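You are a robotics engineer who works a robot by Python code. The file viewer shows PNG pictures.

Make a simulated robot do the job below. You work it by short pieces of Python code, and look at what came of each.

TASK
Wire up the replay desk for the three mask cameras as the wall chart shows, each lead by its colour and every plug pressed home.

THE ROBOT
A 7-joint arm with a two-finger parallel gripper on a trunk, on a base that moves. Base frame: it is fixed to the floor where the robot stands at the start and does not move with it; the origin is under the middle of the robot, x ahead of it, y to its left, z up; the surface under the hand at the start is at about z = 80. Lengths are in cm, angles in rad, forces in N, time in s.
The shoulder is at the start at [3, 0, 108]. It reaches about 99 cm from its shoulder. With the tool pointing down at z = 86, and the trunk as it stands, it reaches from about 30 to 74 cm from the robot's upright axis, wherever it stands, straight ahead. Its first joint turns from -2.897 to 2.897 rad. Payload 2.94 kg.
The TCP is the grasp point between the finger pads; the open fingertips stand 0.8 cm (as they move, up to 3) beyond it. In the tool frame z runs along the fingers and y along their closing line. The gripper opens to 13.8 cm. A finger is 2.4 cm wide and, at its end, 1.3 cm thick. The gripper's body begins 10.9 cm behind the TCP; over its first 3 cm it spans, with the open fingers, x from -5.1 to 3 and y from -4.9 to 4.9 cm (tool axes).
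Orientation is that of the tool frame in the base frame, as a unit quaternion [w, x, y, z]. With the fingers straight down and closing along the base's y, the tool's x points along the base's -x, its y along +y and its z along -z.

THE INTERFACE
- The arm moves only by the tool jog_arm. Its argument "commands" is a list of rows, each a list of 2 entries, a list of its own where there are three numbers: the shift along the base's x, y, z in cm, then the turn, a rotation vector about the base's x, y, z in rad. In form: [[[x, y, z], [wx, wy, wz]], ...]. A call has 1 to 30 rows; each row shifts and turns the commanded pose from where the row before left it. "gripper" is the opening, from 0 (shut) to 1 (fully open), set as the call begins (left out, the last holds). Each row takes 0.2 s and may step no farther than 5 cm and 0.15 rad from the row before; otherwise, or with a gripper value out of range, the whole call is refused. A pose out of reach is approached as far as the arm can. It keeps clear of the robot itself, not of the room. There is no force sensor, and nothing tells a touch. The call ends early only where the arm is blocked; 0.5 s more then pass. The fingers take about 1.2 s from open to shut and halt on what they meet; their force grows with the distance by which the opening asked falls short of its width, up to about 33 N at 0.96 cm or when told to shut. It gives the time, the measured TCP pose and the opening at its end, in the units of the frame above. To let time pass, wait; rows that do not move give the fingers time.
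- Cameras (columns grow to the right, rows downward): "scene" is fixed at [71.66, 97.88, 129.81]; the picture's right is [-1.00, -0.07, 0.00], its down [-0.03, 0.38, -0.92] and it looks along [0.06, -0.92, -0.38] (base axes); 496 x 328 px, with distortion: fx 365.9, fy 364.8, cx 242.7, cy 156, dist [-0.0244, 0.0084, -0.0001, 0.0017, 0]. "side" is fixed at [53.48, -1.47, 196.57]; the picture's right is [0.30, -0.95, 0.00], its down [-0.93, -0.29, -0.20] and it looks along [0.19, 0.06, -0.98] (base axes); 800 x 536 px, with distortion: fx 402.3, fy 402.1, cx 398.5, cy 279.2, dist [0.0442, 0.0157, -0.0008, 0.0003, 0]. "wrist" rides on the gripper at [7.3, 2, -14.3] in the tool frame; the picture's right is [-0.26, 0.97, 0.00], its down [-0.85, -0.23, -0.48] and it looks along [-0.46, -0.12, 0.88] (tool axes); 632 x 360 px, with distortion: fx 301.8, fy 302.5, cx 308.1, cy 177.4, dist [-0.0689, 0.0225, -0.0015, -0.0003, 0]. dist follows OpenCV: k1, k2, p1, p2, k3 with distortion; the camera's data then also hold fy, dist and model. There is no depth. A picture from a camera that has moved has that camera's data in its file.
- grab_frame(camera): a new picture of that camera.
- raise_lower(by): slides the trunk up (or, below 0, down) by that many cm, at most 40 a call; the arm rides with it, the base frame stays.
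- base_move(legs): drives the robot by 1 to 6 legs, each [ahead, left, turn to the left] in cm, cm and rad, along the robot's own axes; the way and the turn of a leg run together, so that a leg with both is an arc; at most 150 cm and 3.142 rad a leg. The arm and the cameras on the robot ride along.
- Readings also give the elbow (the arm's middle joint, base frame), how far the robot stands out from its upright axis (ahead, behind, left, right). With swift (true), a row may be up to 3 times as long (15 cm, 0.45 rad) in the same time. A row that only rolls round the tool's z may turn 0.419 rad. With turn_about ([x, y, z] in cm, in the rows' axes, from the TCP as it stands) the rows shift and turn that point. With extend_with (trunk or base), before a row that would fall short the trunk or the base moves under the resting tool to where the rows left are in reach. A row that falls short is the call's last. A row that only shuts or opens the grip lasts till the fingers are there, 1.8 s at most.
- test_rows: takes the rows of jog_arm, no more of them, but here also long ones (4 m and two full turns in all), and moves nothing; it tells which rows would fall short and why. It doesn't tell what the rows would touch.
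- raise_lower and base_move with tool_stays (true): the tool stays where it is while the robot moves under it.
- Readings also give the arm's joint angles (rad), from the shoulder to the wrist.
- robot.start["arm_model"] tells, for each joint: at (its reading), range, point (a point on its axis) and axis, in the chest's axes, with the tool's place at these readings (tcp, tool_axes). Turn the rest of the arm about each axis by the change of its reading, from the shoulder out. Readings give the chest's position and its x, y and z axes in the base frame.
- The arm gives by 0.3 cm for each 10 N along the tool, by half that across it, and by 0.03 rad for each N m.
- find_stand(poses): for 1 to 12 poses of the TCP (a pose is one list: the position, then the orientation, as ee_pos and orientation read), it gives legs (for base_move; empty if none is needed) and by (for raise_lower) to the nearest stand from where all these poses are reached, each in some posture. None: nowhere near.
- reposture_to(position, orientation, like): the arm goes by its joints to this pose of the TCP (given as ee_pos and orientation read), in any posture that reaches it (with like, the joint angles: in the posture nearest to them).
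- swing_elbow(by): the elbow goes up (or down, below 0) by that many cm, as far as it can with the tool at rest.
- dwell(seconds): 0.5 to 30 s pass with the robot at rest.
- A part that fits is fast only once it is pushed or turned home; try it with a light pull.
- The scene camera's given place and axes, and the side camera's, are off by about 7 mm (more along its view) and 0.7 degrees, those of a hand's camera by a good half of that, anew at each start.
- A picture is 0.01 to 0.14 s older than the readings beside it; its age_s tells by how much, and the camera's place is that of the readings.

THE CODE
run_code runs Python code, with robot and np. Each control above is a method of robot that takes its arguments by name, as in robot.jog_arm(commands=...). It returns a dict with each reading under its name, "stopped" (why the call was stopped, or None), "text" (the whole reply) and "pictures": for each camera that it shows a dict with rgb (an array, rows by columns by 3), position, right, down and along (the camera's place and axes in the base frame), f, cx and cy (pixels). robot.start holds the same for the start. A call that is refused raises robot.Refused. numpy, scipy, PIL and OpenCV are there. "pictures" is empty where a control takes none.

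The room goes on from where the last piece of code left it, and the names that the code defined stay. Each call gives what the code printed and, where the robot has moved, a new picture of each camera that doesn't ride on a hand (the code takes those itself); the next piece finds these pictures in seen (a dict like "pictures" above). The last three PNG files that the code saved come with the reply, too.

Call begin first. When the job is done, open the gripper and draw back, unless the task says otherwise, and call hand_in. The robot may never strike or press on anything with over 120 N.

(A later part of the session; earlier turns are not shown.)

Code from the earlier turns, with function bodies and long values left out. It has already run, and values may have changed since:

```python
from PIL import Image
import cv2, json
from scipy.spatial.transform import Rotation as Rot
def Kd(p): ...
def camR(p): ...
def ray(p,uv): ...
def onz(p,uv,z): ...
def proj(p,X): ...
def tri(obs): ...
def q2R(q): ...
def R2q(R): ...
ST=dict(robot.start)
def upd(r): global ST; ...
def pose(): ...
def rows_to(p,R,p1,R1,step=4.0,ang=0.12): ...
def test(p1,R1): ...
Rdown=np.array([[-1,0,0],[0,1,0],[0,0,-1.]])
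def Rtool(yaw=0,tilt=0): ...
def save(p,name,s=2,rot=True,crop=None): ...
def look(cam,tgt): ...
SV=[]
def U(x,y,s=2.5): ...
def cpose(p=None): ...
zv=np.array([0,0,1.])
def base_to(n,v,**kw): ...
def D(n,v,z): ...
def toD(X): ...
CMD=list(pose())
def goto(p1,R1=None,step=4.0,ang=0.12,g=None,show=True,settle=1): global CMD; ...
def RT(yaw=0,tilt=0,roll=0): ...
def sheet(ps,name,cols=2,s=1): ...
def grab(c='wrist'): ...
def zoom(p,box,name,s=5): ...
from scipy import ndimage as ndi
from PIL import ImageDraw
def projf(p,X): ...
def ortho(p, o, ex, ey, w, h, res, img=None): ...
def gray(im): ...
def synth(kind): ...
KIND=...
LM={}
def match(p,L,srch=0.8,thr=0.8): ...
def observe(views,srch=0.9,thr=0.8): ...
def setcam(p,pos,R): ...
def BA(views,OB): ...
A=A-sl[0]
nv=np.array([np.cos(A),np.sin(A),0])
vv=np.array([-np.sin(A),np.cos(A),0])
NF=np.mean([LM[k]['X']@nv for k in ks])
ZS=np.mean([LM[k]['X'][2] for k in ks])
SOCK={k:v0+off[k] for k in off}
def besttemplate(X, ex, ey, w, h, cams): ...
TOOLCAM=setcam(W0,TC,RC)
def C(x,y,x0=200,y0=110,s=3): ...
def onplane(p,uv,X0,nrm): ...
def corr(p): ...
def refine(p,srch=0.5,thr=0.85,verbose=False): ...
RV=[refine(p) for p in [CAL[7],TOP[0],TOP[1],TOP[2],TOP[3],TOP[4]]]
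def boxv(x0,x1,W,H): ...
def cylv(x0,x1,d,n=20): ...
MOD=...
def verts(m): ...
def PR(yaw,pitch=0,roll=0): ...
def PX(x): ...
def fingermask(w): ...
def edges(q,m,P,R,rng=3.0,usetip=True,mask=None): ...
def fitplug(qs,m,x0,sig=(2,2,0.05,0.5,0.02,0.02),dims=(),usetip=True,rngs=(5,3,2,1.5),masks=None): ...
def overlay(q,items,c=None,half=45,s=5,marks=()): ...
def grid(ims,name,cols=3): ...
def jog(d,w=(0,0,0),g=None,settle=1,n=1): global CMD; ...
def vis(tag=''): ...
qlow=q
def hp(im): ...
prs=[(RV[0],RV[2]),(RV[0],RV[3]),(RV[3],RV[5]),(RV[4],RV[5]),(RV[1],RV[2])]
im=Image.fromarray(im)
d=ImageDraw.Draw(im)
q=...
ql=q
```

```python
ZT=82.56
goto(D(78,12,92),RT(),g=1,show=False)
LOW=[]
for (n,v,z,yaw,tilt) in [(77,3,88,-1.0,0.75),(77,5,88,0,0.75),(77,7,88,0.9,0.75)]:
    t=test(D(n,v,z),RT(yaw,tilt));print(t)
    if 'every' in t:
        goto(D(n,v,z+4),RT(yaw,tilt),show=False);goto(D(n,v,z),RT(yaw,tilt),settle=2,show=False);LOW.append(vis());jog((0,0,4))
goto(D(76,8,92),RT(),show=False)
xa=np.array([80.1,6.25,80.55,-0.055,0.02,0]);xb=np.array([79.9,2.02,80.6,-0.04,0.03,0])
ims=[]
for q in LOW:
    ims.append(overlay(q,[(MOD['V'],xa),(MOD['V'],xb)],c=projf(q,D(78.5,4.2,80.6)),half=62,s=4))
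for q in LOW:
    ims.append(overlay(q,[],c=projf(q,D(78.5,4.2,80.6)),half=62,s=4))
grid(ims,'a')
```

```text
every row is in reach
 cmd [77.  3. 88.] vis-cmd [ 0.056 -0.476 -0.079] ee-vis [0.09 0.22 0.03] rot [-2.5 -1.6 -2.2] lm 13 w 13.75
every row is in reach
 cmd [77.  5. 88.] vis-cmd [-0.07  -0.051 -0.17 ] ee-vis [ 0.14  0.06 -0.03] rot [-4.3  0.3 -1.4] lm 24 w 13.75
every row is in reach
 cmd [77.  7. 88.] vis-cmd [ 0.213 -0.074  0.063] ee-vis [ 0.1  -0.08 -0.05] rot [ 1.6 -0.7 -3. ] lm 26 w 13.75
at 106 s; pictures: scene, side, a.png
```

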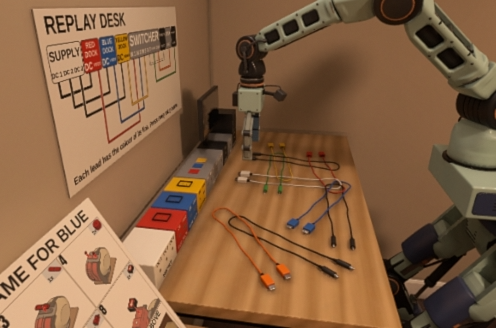

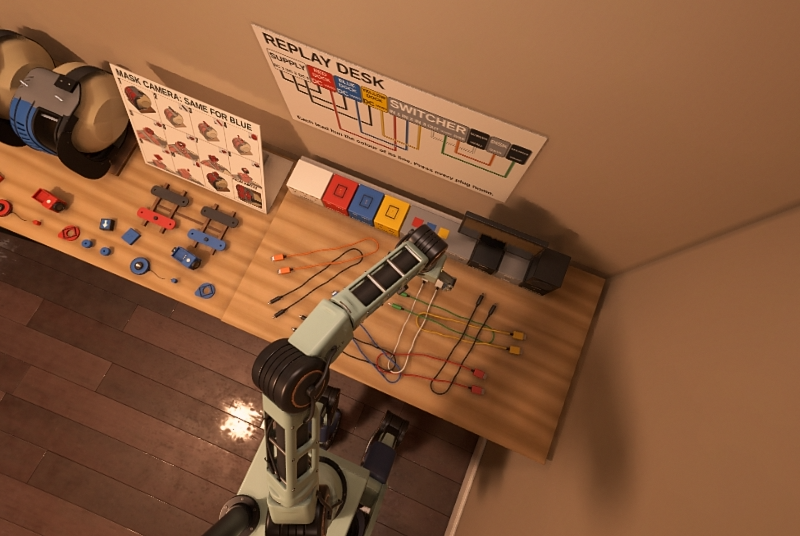

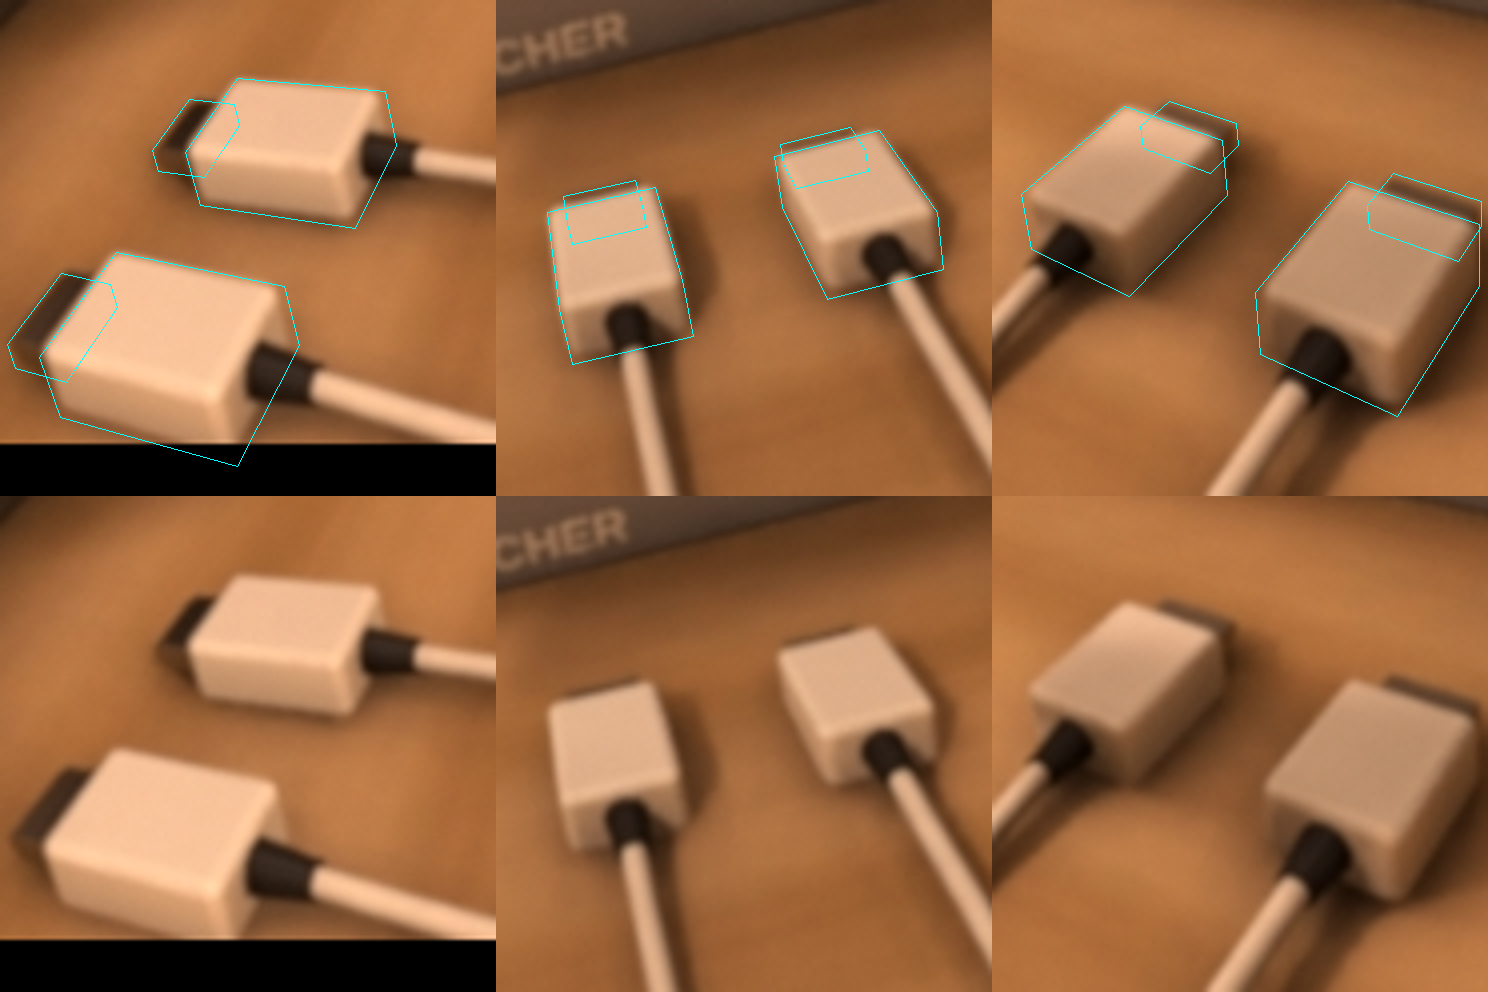

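```python
MOD['V'].update(L=2.75,W=1.97,H=1.08)
def fingermask(w,sides=(-1,1)):
    m=np.zeros((360,632),np.uint8);zt=2.55
    for s in sides:
        y0=s*(w/2)
        for (ya,yb,xa,za,zb) in [(0,1.3,1.2,zt-3.5,zt),(0,1.3,1.35,zt-8,zt-3.0),(0.6,2.3,1.5,zt-4.4,zt-2.6),(0.5,3.0,1.7,zt-10,zt-7)]:
            V=np.array([[x+0.2,y0+s*y,z] for x in(-xa,xa) for y in(ya,yb) for z in(za,zb)])
            cv2.fillConvexPoly(m,cv2.convexHull(np.round(projf(TOOLCAM,V)).astype(np.int32)),1)
    return cv2.dilate(m,np.ones((3,3),np.uint8))
GB=1.8
def tool_for(x,z,gb=None):
    P,R=PX(x);d=R[:,0].copy();d[2]=0;d/=np.linalg.norm(d)
    t=P-(GB if gb is None else gb)*d;t[2]=z
    return t,RT(x[3])
def servo(tp,tR,q,show=False,**kw):
    # move so that the seen tool pose becomes tp,tR
    dR=tR@q['tR'].T
    return goto(CMD[0]+(tp-q['tp']),dR@CMD[1],show=show,**kw)
def look_plug(m,x,sig=(1,1,0.01,0.3,0.01,0.01),rngs=(6,4,2.5,1.5),tag=None):
    q=vis(tag)
    x2,_,info=fitplug([q],m,x,sig=sig,rngs=rngs,masks=[fingermask(ST['width'])])
    print('plug',x2,info)
    return q,x2
m=MOD['V'];x=xb.copy();x[2]=80.56
t,R=tool_for(x,86.5)
goto(t+[0,0,3],R,g=3.1/13.8,show=False);goto(t,R,show=False,settle=2)
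q1,x=look_plug(m,x,tag='hover');i1=overlay(q1,[(m,x)]);
t,R=tool_for(x,84.0);servo(t,R,q1,step=1.5)
q2,x=look_plug(m,x,tag='low')
grid([i1,overlay(q2,[(m,x)])],'a')
```

```text
hover cmd [78.101  2.092 86.5  ] vis-cmd [ 0.016 -0.122  0.288] ee-vis [0.17 0.03 0.09] rot [ 0.8 -1.  -2.1] lm 18 w 3.07
plug [79.914  1.997 80.558 -0.035  0.033 -0.001] (83, 0.12)
low cmd [78.099  2.183 83.712] vis-cmd [ 0.046 -0.074  0.046] ee-vis [-0.08 -0.06  0.11] rot [ 1.9 -0.9  1. ] lm 13 w 3.07
plug [79.924  2.007 80.556 -0.037  0.036  0.009] (93, 0.19)
at 109 s; pictures: scene, side, a.png
```

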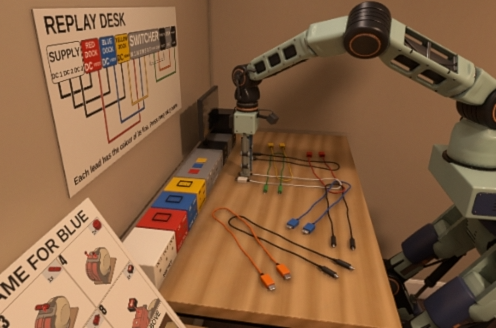

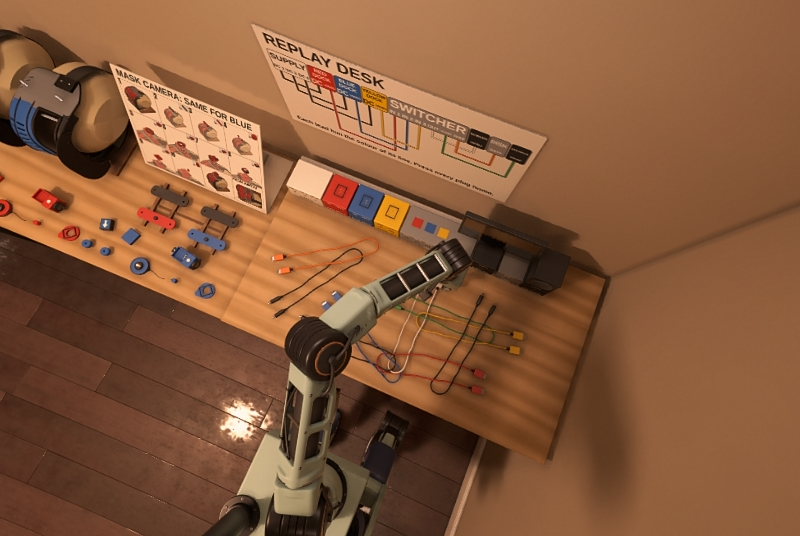

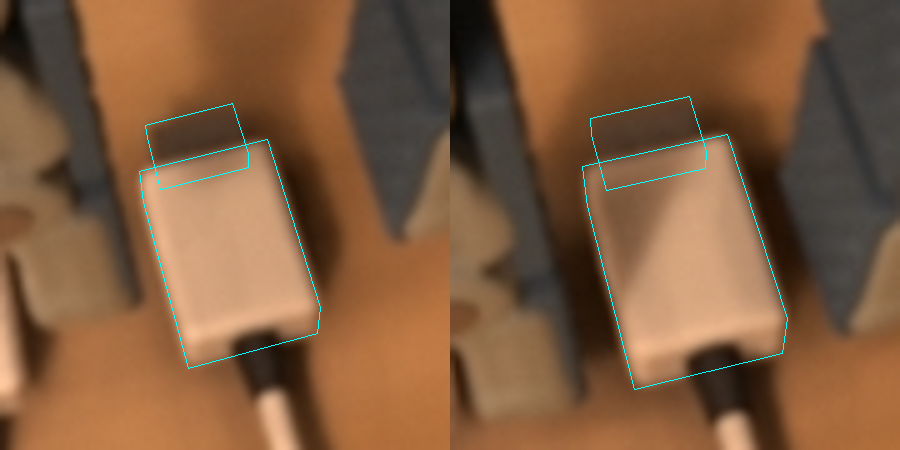

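```python
def toTool(q,x):
    P,R=PX(x);return q['tR'].T@(P-q['tp']),q['tR'].T@R
def fromTool(tp,tR,H):
    P=tp+tR@H[0];R=tR@H[1];e=Rot.from_matrix(R).as_euler('ZYX');return np.r_[toD(P),(e[0]-A+np.pi)%(2*np.pi)-np.pi,e[1],e[2]]
def showH(H): 
    e=Rot.from_matrix(Rdown@H[1]).as_euler('ZYX');print('in hand',H[0],'ypr',e)
def look_hand(m,H,sig=(0.5,0.1,0.01,0.03,0.01,0.01),tag='',rngs=(4,2.5,1.5),q=None):
    if q is None: q=vis(tag)
    x=fromTool(q['tp'],q['tR'],H)
    x2,_,info=fitplug([q],m,x,sig=sig,rngs=rngs,masks=[fingermask(ST['width'],(1,))])
    H2=toTool(q,x2);print('plug',x2,info,end=' ');showH(H2)
    return q,x2,H2
t,R=tool_for(x,82.7);servo(t,R,q2,step=0.7)
q3,x=look_plug(m,x,tag='down',rngs=(2.5,1.5));H=toTool(q3,x);showH(H)
jog((0,0,0),g=0,settle=3)
q4=vis('closed');H=toTool(q4,x)
q4,x4,H=look_hand(m,H,q=q4)
jog((0,0,2.85),n=3)
q5,x5,H5=look_hand(m,H,tag='lifted')
grid([overlay(q3,[(m,x)]),overlay(q4,[(m,x4)]),overlay(q5,[(m,x5)])],'a')
```

```text
down cmd [78.08   2.148 82.654] vis-cmd [-0.029 -0.145  0.219] ee-vis [ 0.08 -0.1   0.06] rot [ 1.6 -3.8 -1.6] lm 12 w 3.07
plug [79.93   2.013 80.555 -0.037  0.042  0.019] (97, 0.17)
in hand [-1.87   0.084  2.323] ypr [0.003 0.045 0.019]
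closed cmd [78.08   2.148 82.654] vis-cmd [-0.013 -0.144  0.146] ee-vis [ 0.09 -0.01 -0.06] rot [ 1.1 -5.1 -1.2] lm 12 w 2.0
plug [79.944  1.952 80.554 -0.057  0.043  0.017] (57, 0.12) in hand [-1.868  0.023  2.254] ypr [-0.018  0.047  0.018]
lifted cmd [78.08   2.148 85.504] vis-cmd [ 0.059 -0.024 -0.179] ee-vis [ 0.1  -0.06 -0.05] rot [ 0.8 -5.2 -1.6] lm 16 w 2.0
plug [80.     2.096 83.077 -0.058  0.055  0.012] (58, 0.15) in hand [-1.851  0.048  2.256] ypr [-0.018  0.06   0.013]
at 113 s; pictures: scene, side, a.png
```

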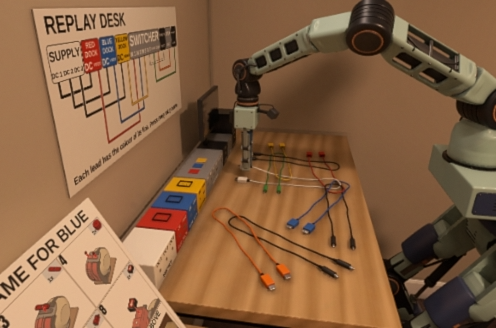

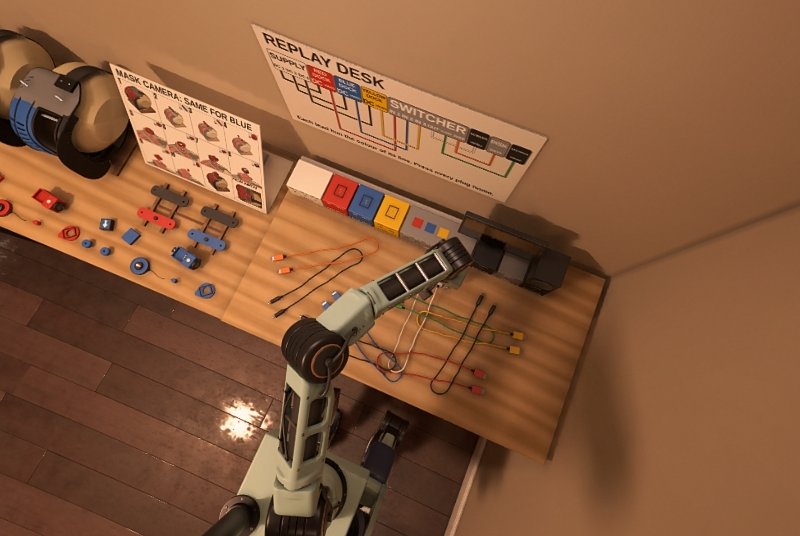

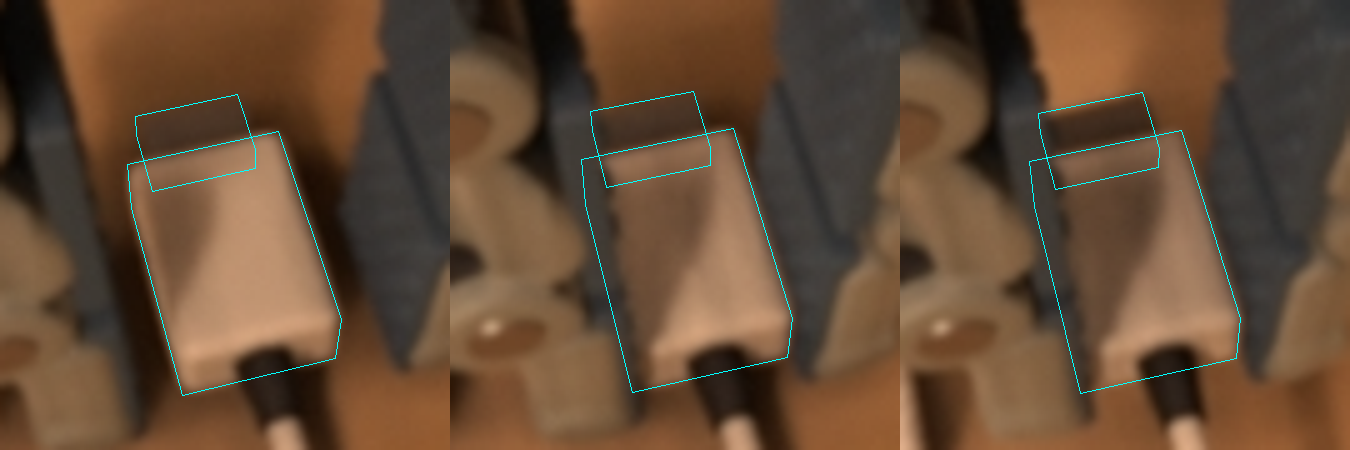

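```python
def mkH(p,yaw=0,pitch=0,roll=0): return np.array(p,float),Rdown.T@Rot.from_euler('ZYX',[yaw,pitch,roll]).as_matrix()
H=mkH([-1.855,0.035,2.25],-0.005,0.02,0)
def tool_at(H,n,v,z,yaw=0,pitch=0):
    Rp=PR(yaw,pitch);tR=Rp@H[1].T;return D(n,v,z)-tR@H[0],tR
def sockmark(k):
    w,h={'V':(1.45,.5),'Vf':(1.45,.5),'U':(1.25,.5),'D':(.6,.6),'A':(.38,.38),'Af':(.38,.38)}[KIND[k]]
    if w==h: return [D(NF,SOCK[k]+w/2*np.cos(a),ZS+w/2*np.sin(a)) for a in np.linspace(0,2*np.pi,17)]
    return [D(NF,SOCK[k]+a*w/2,ZS+b*h/2) for a,b in[(-1,-1),(1,-1),(1,1),(-1,1),(-1,-1)]]
def state(q,H,k,m):
    x=fromTool(q['tp'],q['tR'],H);P,R=PX(x);tip=toD(P+R[:,0]*m['tl'])
    return x,tip-[NF,SOCK[k],ZS]
def align(k,m,H,gap,tol=0.05,it=5,dv=0,dz=0,q=None):
    for i in range(it):
        if q is None or i>0: q=vis(None)
        x,e=state(q,H,k,m)
        print('  tip',e,'ang',x[3:],'lm',q['nlm'])
        if (abs(e[1]-dv)<tol and abs(e[2]-dz)<tol and abs(e[0]+gap)<0.15) or i==it-1: break
        t,R=tool_at(H,NF-gap-m['tl'],SOCK[k]+dv,ZS+dz)
        if i==0: servo(t,R,q,step=1.5)
        else: goto(CMD[0]+0.8*(t-q['tp']),show=False)
    return q
k='SCR'
t,R=tool_at(H,NF-2.5-m['tl'],SOCK[k],ZS+0.5)
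goto(t,R,step=1.5,show=False)
q=align(k,m,H,0.5)
_,x6,H6=look_hand(m,H,q=q,sig=(0.5,0.1,0.003,0.03,0.002,0.002))
grid([overlay(q,[(m,state(q,H,k,m)[0])],marks=[sockmark(k)],half=55),overlay(q,[],c=projf(q,D(*x6[:3])),half=55)],'a')
```

```text
tip [-2.488  0.006  0.588] ang [-0.002 -0.006 -0.001] lm 13
  tip [-0.458 -0.069 -0.057] ang [-0.002  0.003 -0.002] lm 13
  tip [-0.453 -0.059 -0.058] ang [-0.002  0.003 -0.002] lm 13
  tip [-0.519 -0.066 -0.046] ang [-0.002  0.004 -0.003] lm 13
  tip [-0.551  0.038 -0.051] ang [-0.003  0.003 -0.003] lm 13
plug [85.241 -7.237 83.355 -0.013  0.002 -0.003] (51, 0.19) in hand [-1.897  0.044  2.251] ypr [-0.016  0.02  -0.   ]
at 118 s; pictures: scene, side, a.png
```

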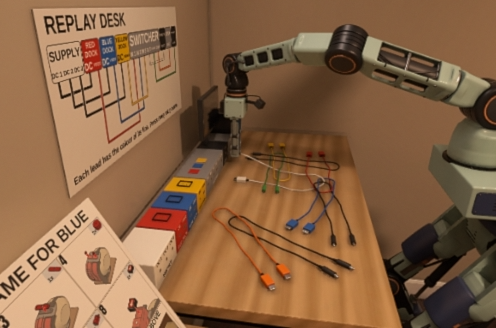

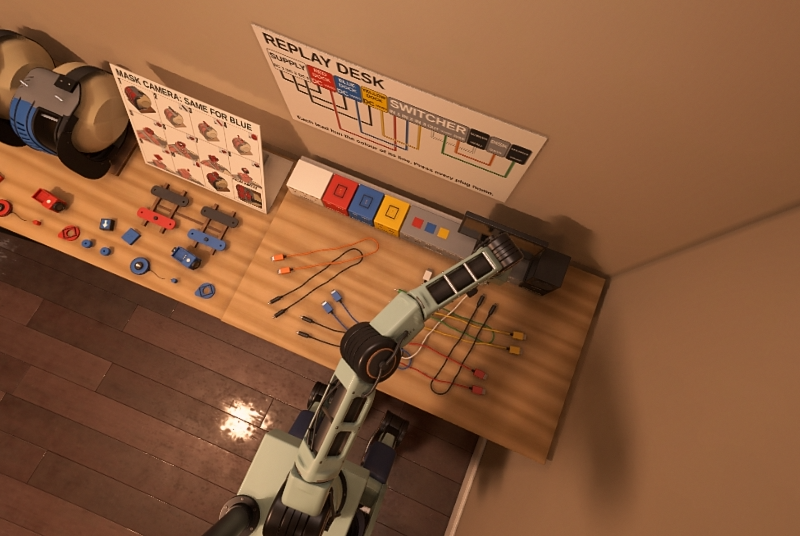

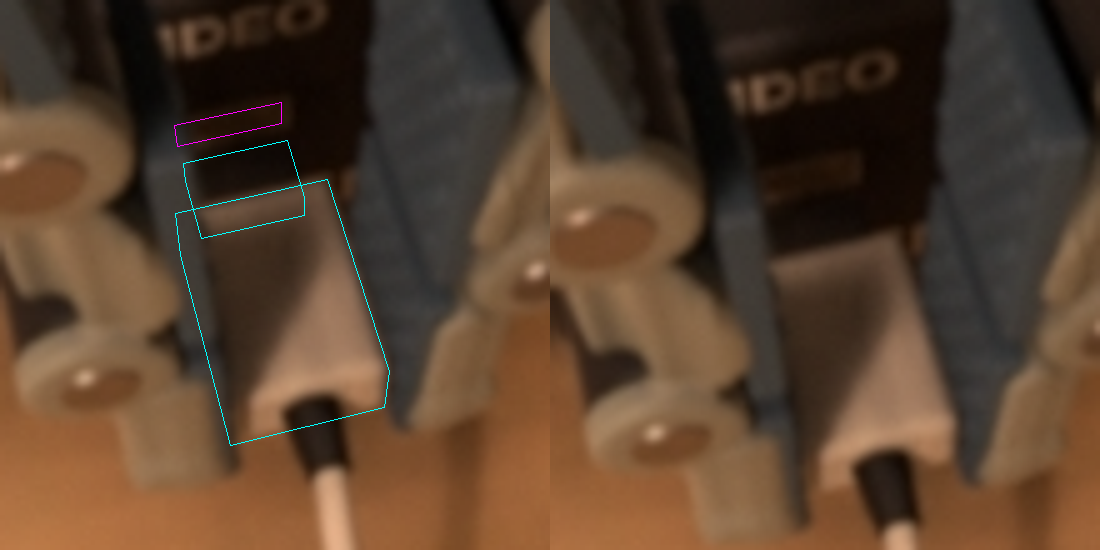

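```python
def push(k,m,H,steps,d=0.25,stop=0.45,q=None):
    if q is None: q=vis(None)
    l0=toD(CMD[0]-q['tp'])[0];out=[]
    for i in range(steps):
        jog((d,0,0));q=vis(None);x,e=state(q,H,k,m);lag=toD(CMD[0]-q['tp'])[0]-l0
        print('  tip',e,'ang',x[3:],'lag %.2f'%lag,'w',ST['width'],'lm',q['nlm']);out.append(q)
        if lag>stop: break
    return out
H=mkH([-1.875,0.035,2.25],-0.005,0.02,0)
o=push(k,m,H,8,q=q)
q=o[-1]
_,x6,H6=look_hand(m,H,q=q,sig=(0.5,0.1,0.003,0.03,0.002,0.002))
grid([overlay(q,[(m,state(q,H,k,m)[0])],marks=[sockmark(k)],half=55),overlay(q,[],c=projf(q,D(*x6[:3])),half=55)],'a')
```

```text
tip [-0.237  0.069 -0.086] ang [-0.002  0.005 -0.003] lag -0.05 w 2.0 lm 15
  tip [ 0.027  0.097 -0.032] ang [-0.002  0.003 -0.002] lag -0.06 w 2.0 lm 15
  tip [ 0.129  0.106 -0.037] ang [-0.003  0.003 -0.002] lag 0.09 w 2.0 lm 15
  tip [ 0.264  0.068 -0.034] ang [-0.003  0.006 -0.002] lag 0.20 w 2.0 lm 15
  tip [ 0.42   0.047 -0.036] ang [-0.003  0.01  -0.003] lag 0.28 w 2.0 lm 15
  tip [ 0.482  0.037 -0.038] ang [-0.002  0.013 -0.001] lag 0.46 w 2.0 lm 15
plug [86.247 -7.246 83.377 -0.015  0.013 -0.001] (48, 0.17) in hand [-1.889  0.037  2.25 ] ypr [-0.018  0.02  -0.   ]
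at 122 s; pictures: scene, side, a.png
```

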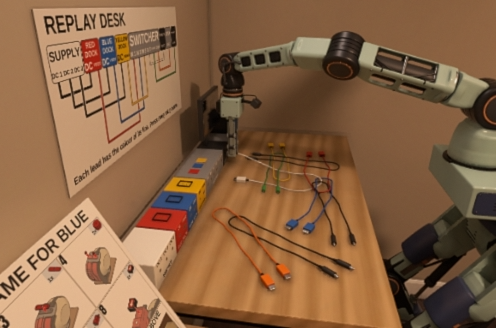

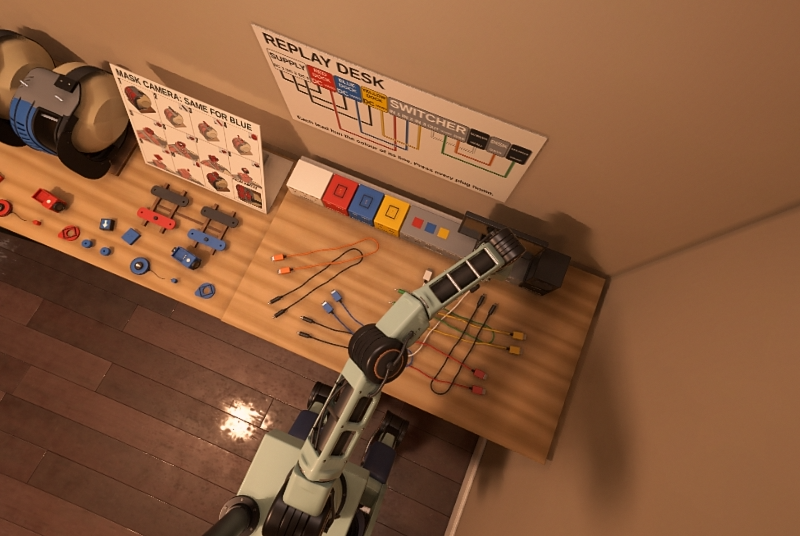

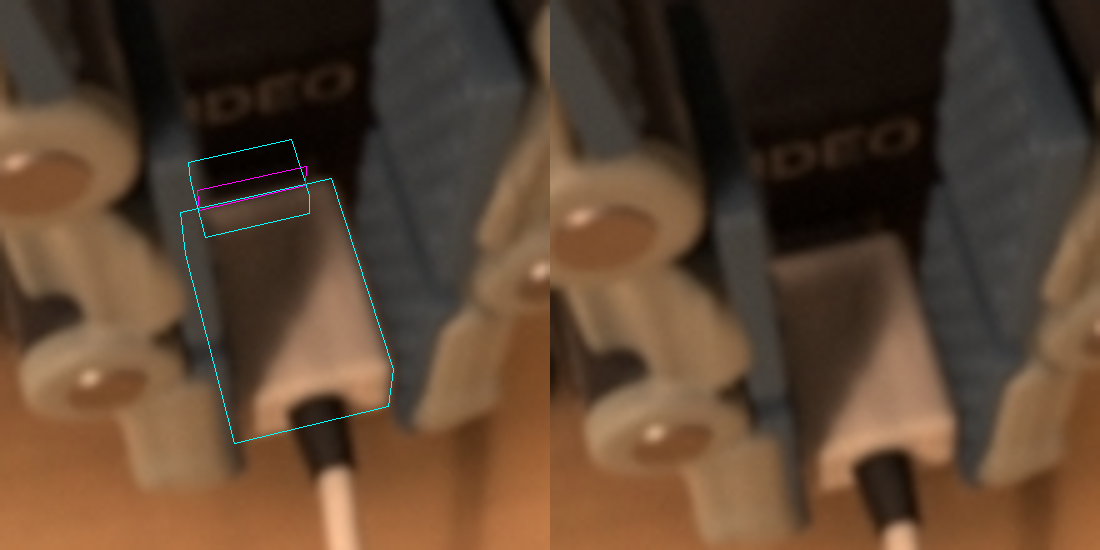

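```python
def lmoff(q,ks):
    print({k:(np.round(mm[2],2).tolist(),round(float(mm[1]),2)) for k in ks for mm in [match(q,LM[k],0.5,0.5)] if mm})
lmoff(q,['tSCR','nscr','tDAT','tDSK','DAT','DSK','ndat'])
o=push(k,m,H,4,d=0.15,stop=0.3,q=q)
q=o[-1];lmoff(q,['tSCR','nscr','tDAT','tDSK','DAT','DSK','ndat'])
_,x6,H6=look_hand(m,H,q=q,sig=(0.5,0.1,0.003,0.03,0.002,0.002))
print(ST['text'])
```

```text
{'tSCR': ([0.05, -0.04], 0.5), 'tDAT': ([-0.02, 0.0], 0.9), 'tDSK': ([-0.0, -0.0], 0.95), 'DAT': ([0.03, 0.02], 0.98), 'DSK': ([0.02, 0.02], 0.98), 'ndat': ([-0.01, -0.01], 0.97)}
  tip [ 0.739  0.012 -0.042] ang [-0.003  0.012 -0.001] lag -0.10 w 2.0 lm 15
  tip [ 0.846  0.012 -0.047] ang [-0.004  0.011 -0.002] lag -0.06 w 2.0 lm 15
  tip [ 0.912  0.013 -0.049] ang [-0.003  0.015 -0.001] lag 0.02 w 2.0 lm 15
  tip [ 0.912  0.011 -0.049] ang [-0.003  0.02  -0.002] lag 0.16 w 2.0 lm 15
{'tDAT': ([-0.02, -0.0], 0.91), 'tDSK': ([-0.0, -0.01], 0.94), 'DAT': ([0.02, 0.02], 0.98), 'DSK': ([0.02, 0.02], 0.98), 'ndat': ([-0.01, -0.01], 0.97)}
plug [86.678 -7.269 83.372 -0.016  0.02  -0.002] (54, 0.16) in hand [-1.891  0.039  2.25 ] ypr [-0.018  0.02  -0.   ]
time: 124.2
ee_pos: [83.7, -15.53, 85.75]
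orientation: [0.001, 0.048, 0.999, 0.0]
width: 2.0
joint angles: [0.016, 1.257, -0.829, 0.707, -2.349, -1.388, 2.625]
elbow: [54.21, 2.49, 116.99]
joints allow a turn about the tool's z of: [0.349, -5.76]
trunk travel left (down, up): [-30.0, 15.4]
robot x, y, heading: [16.55, 8.87, -0.085]
stands out: [74.3, 28.3, 28.3, 28.3]
chest position: [16.36, 9.04, 108.04]
chest axes: [[0.9959, -0.0901, 0.0016], [0.0901, 0.9959, -0.0001], [-0.0016, 0.0002, 1.0]]
at 124 s; pictures: scene, side
```

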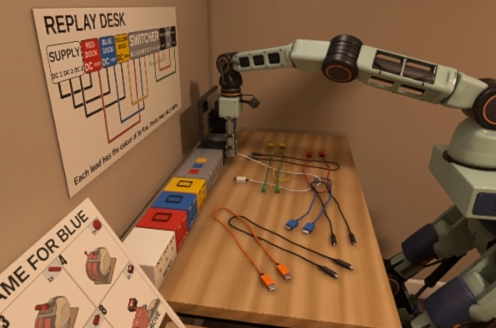

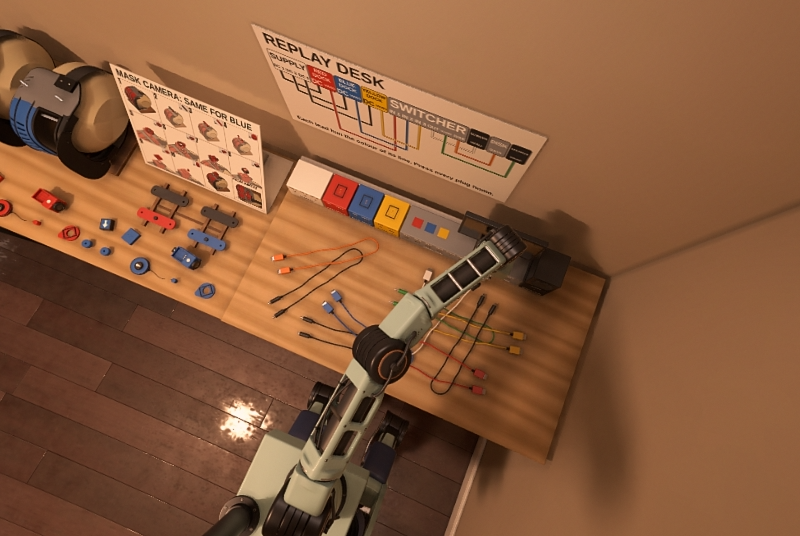

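```python
def lagof(q): return toD(CMD[0]-q['tp'])
print(lagof(q))
for d in [-0.4,-0.2,-0.12,-0.1]:
    jog((d,0,0));q=vis(None);x,e=state(q,H,k,m);print('tip',e,x[3:],'cmd-vis',lagof(q))
```

```text
[0.59  0.091 0.027]
tip [ 0.914  0.009 -0.044] [-0.003  0.009 -0.001] cmd-vis [0.211 0.096 0.05 ]
tip [ 0.914  0.011 -0.041] [-0.003  0.004 -0.003] cmd-vis [0.023 0.088 0.062]
tip [ 0.914  0.012 -0.04 ] [-0.004  0.002 -0.004] cmd-vis [-0.091  0.083  0.068]
tip [ 0.913  0.009 -0.037] [-0.004 -0.001 -0.005] cmd-vis [-0.185  0.085  0.072]
at 126 s; pictures: scene, side
```

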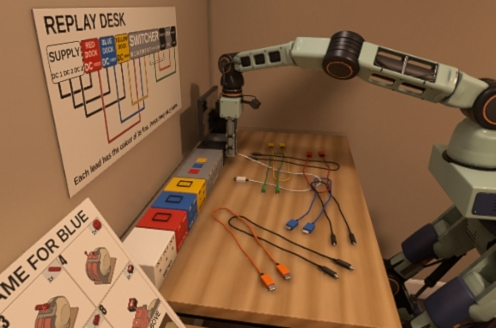

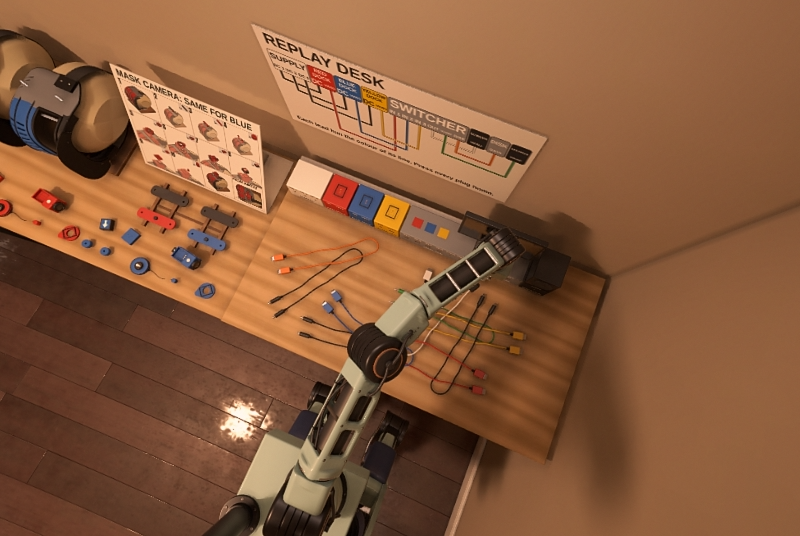

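```python
jog((0.18,-0.05,-0.04))
jog((0,0,0),g=2.7/13.8,settle=3)
jog((-0.5,0,3),n=3)
q=vis('released')
xs,_,info=fitplug([q],m,[NF+0.03,SOCK[k],ZS,0,0,0],sig=(1,1,0.003,0.1,0.002,0.002),masks=[fingermask(ST['width'])]);print(xs,info)
goto(D(66,4,104),RT(),show=False)
def repost(p,R,like=(-0.089,0.119,-0.122,1.819,0.016,1.206,-0.037)):
    global CMD
    r=upd(robot.reposture_to(position=[float(a) for a in p],orientation=[float(a) for a in R2q(R)],like=[float(a) for a in like]))
    CMD=[np.array(p,float),R];print(ST['joint angles'],toD(np.array(ST['ee_pos'])-p))
repost(D(66,4,104),RT(),like=(0,0.3,0,1.6,0,1.2,0))
jog((0,0,0),g=1,settle=4)
q7=vis()
save(q7,'w',2)
grid([overlay(q,[(m,xs)],half=55)],'a')
```

```text
released cmd [84.238 -7.266 88.609] vis-cmd [ 0.078  0.028 -0.226] ee-vis [0.15 0.09 0.08] rot [ 2.4 -3.6 -6.5] lm 18 w 2.69
[86.635 -7.3   83.403 -0.03   0.001 -0.   ] (66, 0.22)
Traceback (most recent call last):
  File "code26", line 12, in <module>
    repost(D(66,4,104),RT(),like=(0,0.3,0,1.6,0,1.2,0))
    ~~~~~~^^^^^^^^^^^^^^^^^^^^^^^^^^^^^^^^^^^^^^^^^^^^^
  File "code26", line 10, in repost
    r=upd(robot.reposture_to(position=[float(a) for a in p],orientation=[float(a) for a in R2q(R)],like=[float(a) for a in like]))
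          ~~~~~~~~~~~~~~~~~~^^^^^^^^^^^^^^^^^^^^^^^^^^^^^^^^^^^^^^^^^^^^^^^^^^^^^^^^^^^^^^^^^^^^^^^^^^^^^^^^^^^^^^^^^^^^^^^^^^^^^
Refused: it found no way there; nothing moved
at 131 s; pictures: scene, side
```

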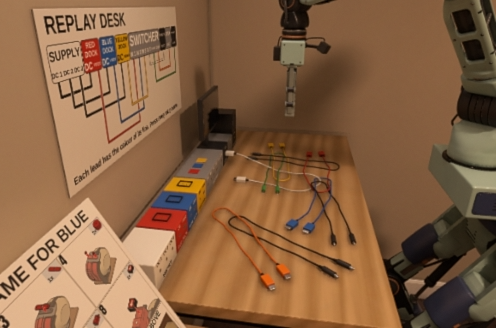

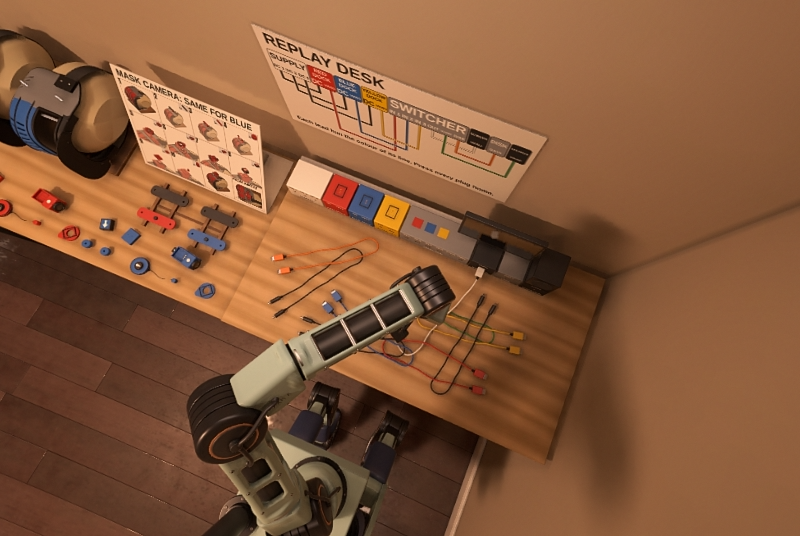

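```python
AM=robot.start['arm_model']
def FK(qq):
    p=np.array(AM['tcp'],float);R=np.array(AM['tool_axes'],float).T
    for j in range(6,-1,-1):
        a=np.array(AM['axis'][j]);a=a/np.linalg.norm(a);o=np.array(AM['point'][j]);Q=Rot.from_rotvec(a*(qq[j]-AM['at'][j])).as_matrix()
        p=o+Q@(p-o);R=Q@R
    Cx=np.array(ST['chest axes']).T
    return np.array(ST['chest position'])+Cx@p,Rot.from_matrix(Cx@R).as_matrix()
print(ST['joint angles'],FK(ST['joint angles'])[0],ST['ee_pos'])
qq=np.array(ST['joint angles']);qa=np.array([0,-0.25,0,1.9,0,0.15,0])
print(toD(FK(qa)[0]))
goto(D(60,8,112),RT(),show=False);print(ST['joint angles'])
try:
    repost(*FK(qa),like=qa)
except robot.Refused as e: print(e)
```

```text
[-0.745, 0.635, -1.295, 1.662, -2.512, -1.33, 2.494] [ 66.018  -2.618 103.701] [66.13, -2.6, 103.77]
[ 74.662  10.944 138.156]
[-1.086, 0.653, -1.721, 1.7, -2.494, -1.553, 2.466]
it found no way there; nothing moved
at 132 s; pictures: scene, side
```

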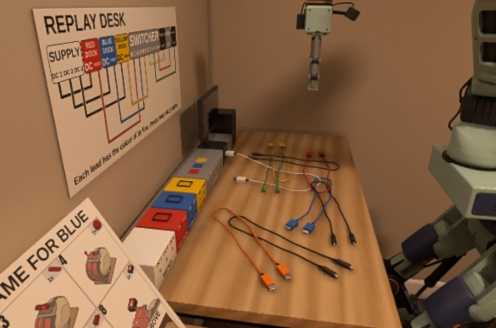

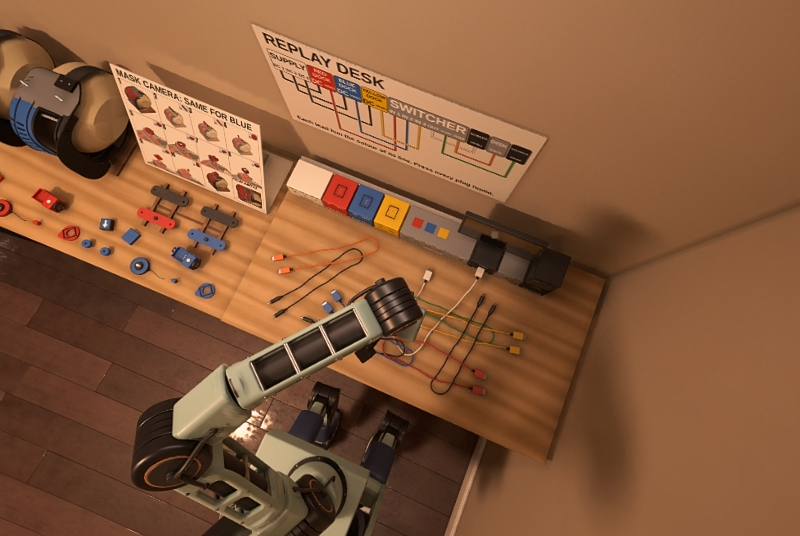

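```python
def jpath(qs,n=4,run=False):
    q0=np.array(ST['joint angles'])
    for q1 in qs:
        q1=np.array(q1,float)
        for s in np.linspace(0,1,n+1)[1:]:
            qq=q0+(q1-q0)*s;p,R=FK(qq)
            if run: repost(p,R,like=qq)
            else: print(qq,toD(p))
        q0=q1
QS=[(0,-0.25,0,2.15,-2.49,-0.2,2.47),(0,-0.25,0,2.15,0,0.2,0),(0,0.1,0,1.8,0,1.24,0)]
jpath(QS,3)
try: jpath(QS,3,run=True)
except robot.Refused as e: print(e)
```

```text
[-0.724  0.352 -1.147  1.85  -2.493 -1.102  2.467] [ 65.761   6.441 104.19 ]
[-0.362  0.051 -0.574  2.    -2.491 -0.651  2.469] [ 70.58   10.029 109.049]
[ 0.   -0.25  0.    2.15 -2.49 -0.2   2.47] [ 71.068  14.204 122.863]
[ 0.    -0.25   0.     2.15  -1.66  -0.067  1.647] [ 72.871  12.75  126.615]
[ 0.    -0.25   0.     2.15  -0.83   0.067  0.823] [ 72.551   9.612 125.611]
[ 0.   -0.25  0.    2.15  0.    0.2   0.  ] [ 70.733  10.939 121.815]
[ 0.    -0.133  0.     2.033  0.     0.547  0.   ] [ 68.863  10.923 115.064]
[ 0.    -0.017  0.     1.917  0.     0.893  0.   ] [ 64.942  10.891 110.309]
[0.   0.1  0.   1.8  0.   1.24 0.  ] [ 59.88   10.851 108.106]
[-0.733, 0.368, -1.169, 1.848, -2.471, -1.112, 2.449] [ 0.028  0.065 -0.02 ]
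[-0.492, 0.059, -0.714, 1.997, -2.47, -0.665, 2.447] [-0.    -0.115 -0.077]
it found no way there; nothing moved
at 135 s; pictures: scene, side
```

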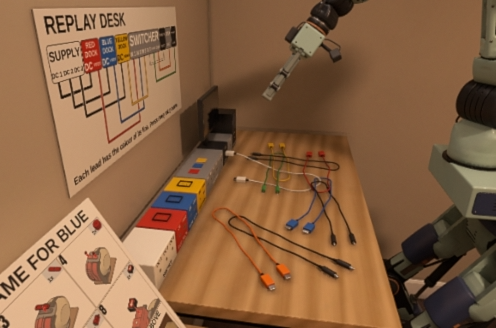

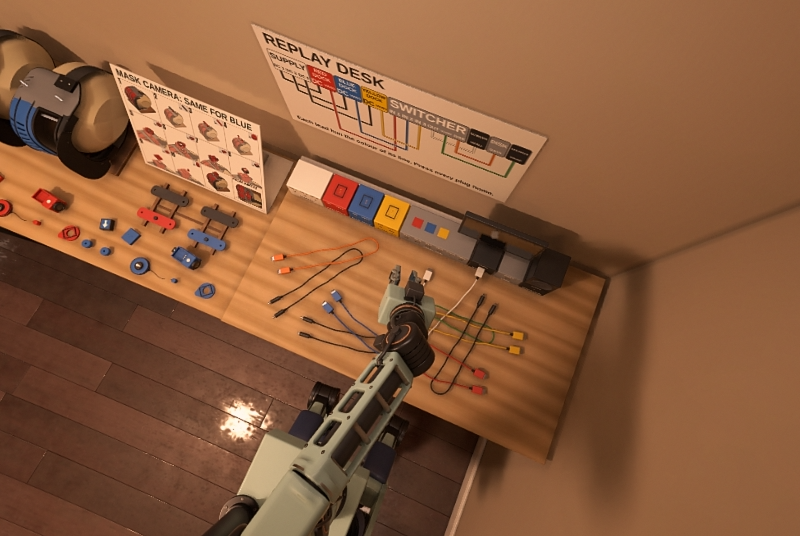

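```python
for qq in [(0,-0.1,0,2.0,0,0.6,0),(0,0.06,0,2.0,0.4,0.6,-0.4),(0,0.1,0,1.8,0,1.0,0),(-0.49,0.06,-0.71,2.0,0.67,0.665,-0.69)]:
    try:
        repost(*FK(np.array(qq)),like=qq);break
    except robot.Refused as e: print(qq,e)
print(ST['text'])
```

```text
(0, -0.1, 0, 2.0, 0, 0.6, 0) it found no way there; nothing moved
[0.143, 0.059, 0.152, 2.002, 0.372, 0.593, -0.374] [-0.13   0.006  0.017]
time: 139.8
ee_pos: [70.97, 10.02, 107.23]
orientation: [0.263, -0.016, 0.961, 0.085]
width: 2.69
joint angles: [0.143, 0.059, 0.152, 2.002, 0.372, 0.593, -0.374]
elbow: [24.86, 8.03, 143.91]
trunk travel left (down, up): [-30.0, 15.4]
robot x, y, heading: [16.56, 8.87, -0.085]
stands out: [57.1, 28.3, 28.3, 28.3]
chest position: [16.52, 8.93, 107.94]
chest axes: [[0.9959, -0.09, 0.0002], [0.09, 0.9959, 0.0], [-0.0002, 0.0, 1.0]]
at 140 s; pictures: scene, side
```

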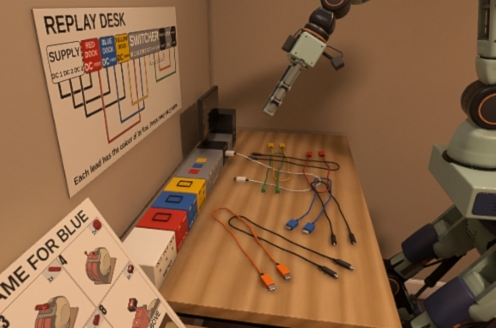

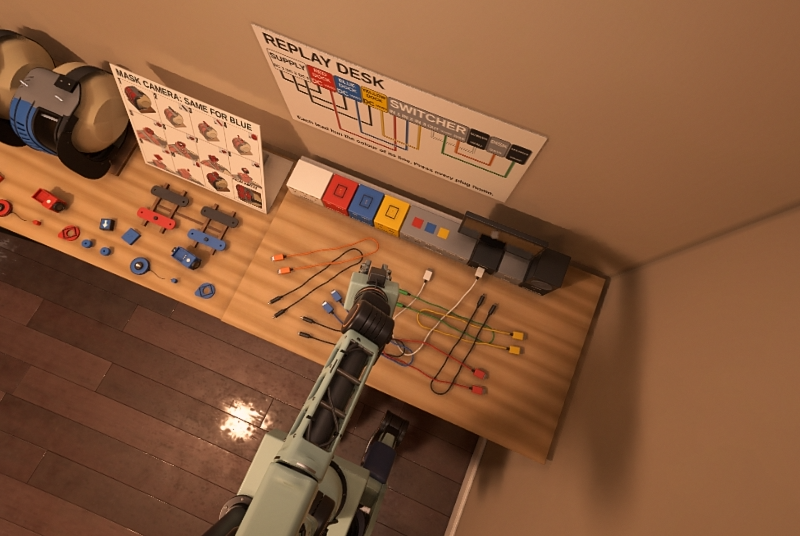

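```python
def deskmap(q,c=(68,10),w=70,h=44,res=0.055,name='map',z=80.6):
    im=Image.fromarray(ortho(q,D(c[0],c[1],z),-vv,-nv,w,h,res));d=ImageDraw.Draw(im)
    X=lambda v:im.width//2+(c[1]-v)/res;Y=lambda n:im.height//2+(c[0]-n)/res
    st=5 if w>25 else 2
    vs=range(int(np.ceil((c[1]-w/2)/st))*st,int(c[1]+w/2)+1,st);ns=range(int(np.ceil((c[0]-h/2)/st))*st,int(c[0]+h/2)+1,st)
    for v in vs:
        d.text((X(v)-6,im.height-14),str(v),fill=(255,255,255),font_size=13);d.text((X(v)-6,0),str(v),fill=(0,255,255),font_size=13)
        for n in ns: d.line([X(v)-2,Y(n),X(v)+2,Y(n)],fill=(255,255,255));d.line([X(v),Y(n)-2,X(v),Y(n)+2],fill=(255,255,255))
    for n in ns: d.text((2,Y(n)-7),str(n),fill=(255,255,255),font_size=13)
    if name: im.save(name+'.png')
    return np.array(im)
def survey(n=66,v=8,z=104,yaw=0,tilt=-0.15,**kw):
    goto(D(n,v,z),RT(yaw,tilt),g=1,show=False,settle=2);q=vis(None);deskmap(q,**kw);return q
qs=survey(64,6,102,c=(68,6),w=64)
```

```text
at 142 s; pictures: scene, side, map.png
```

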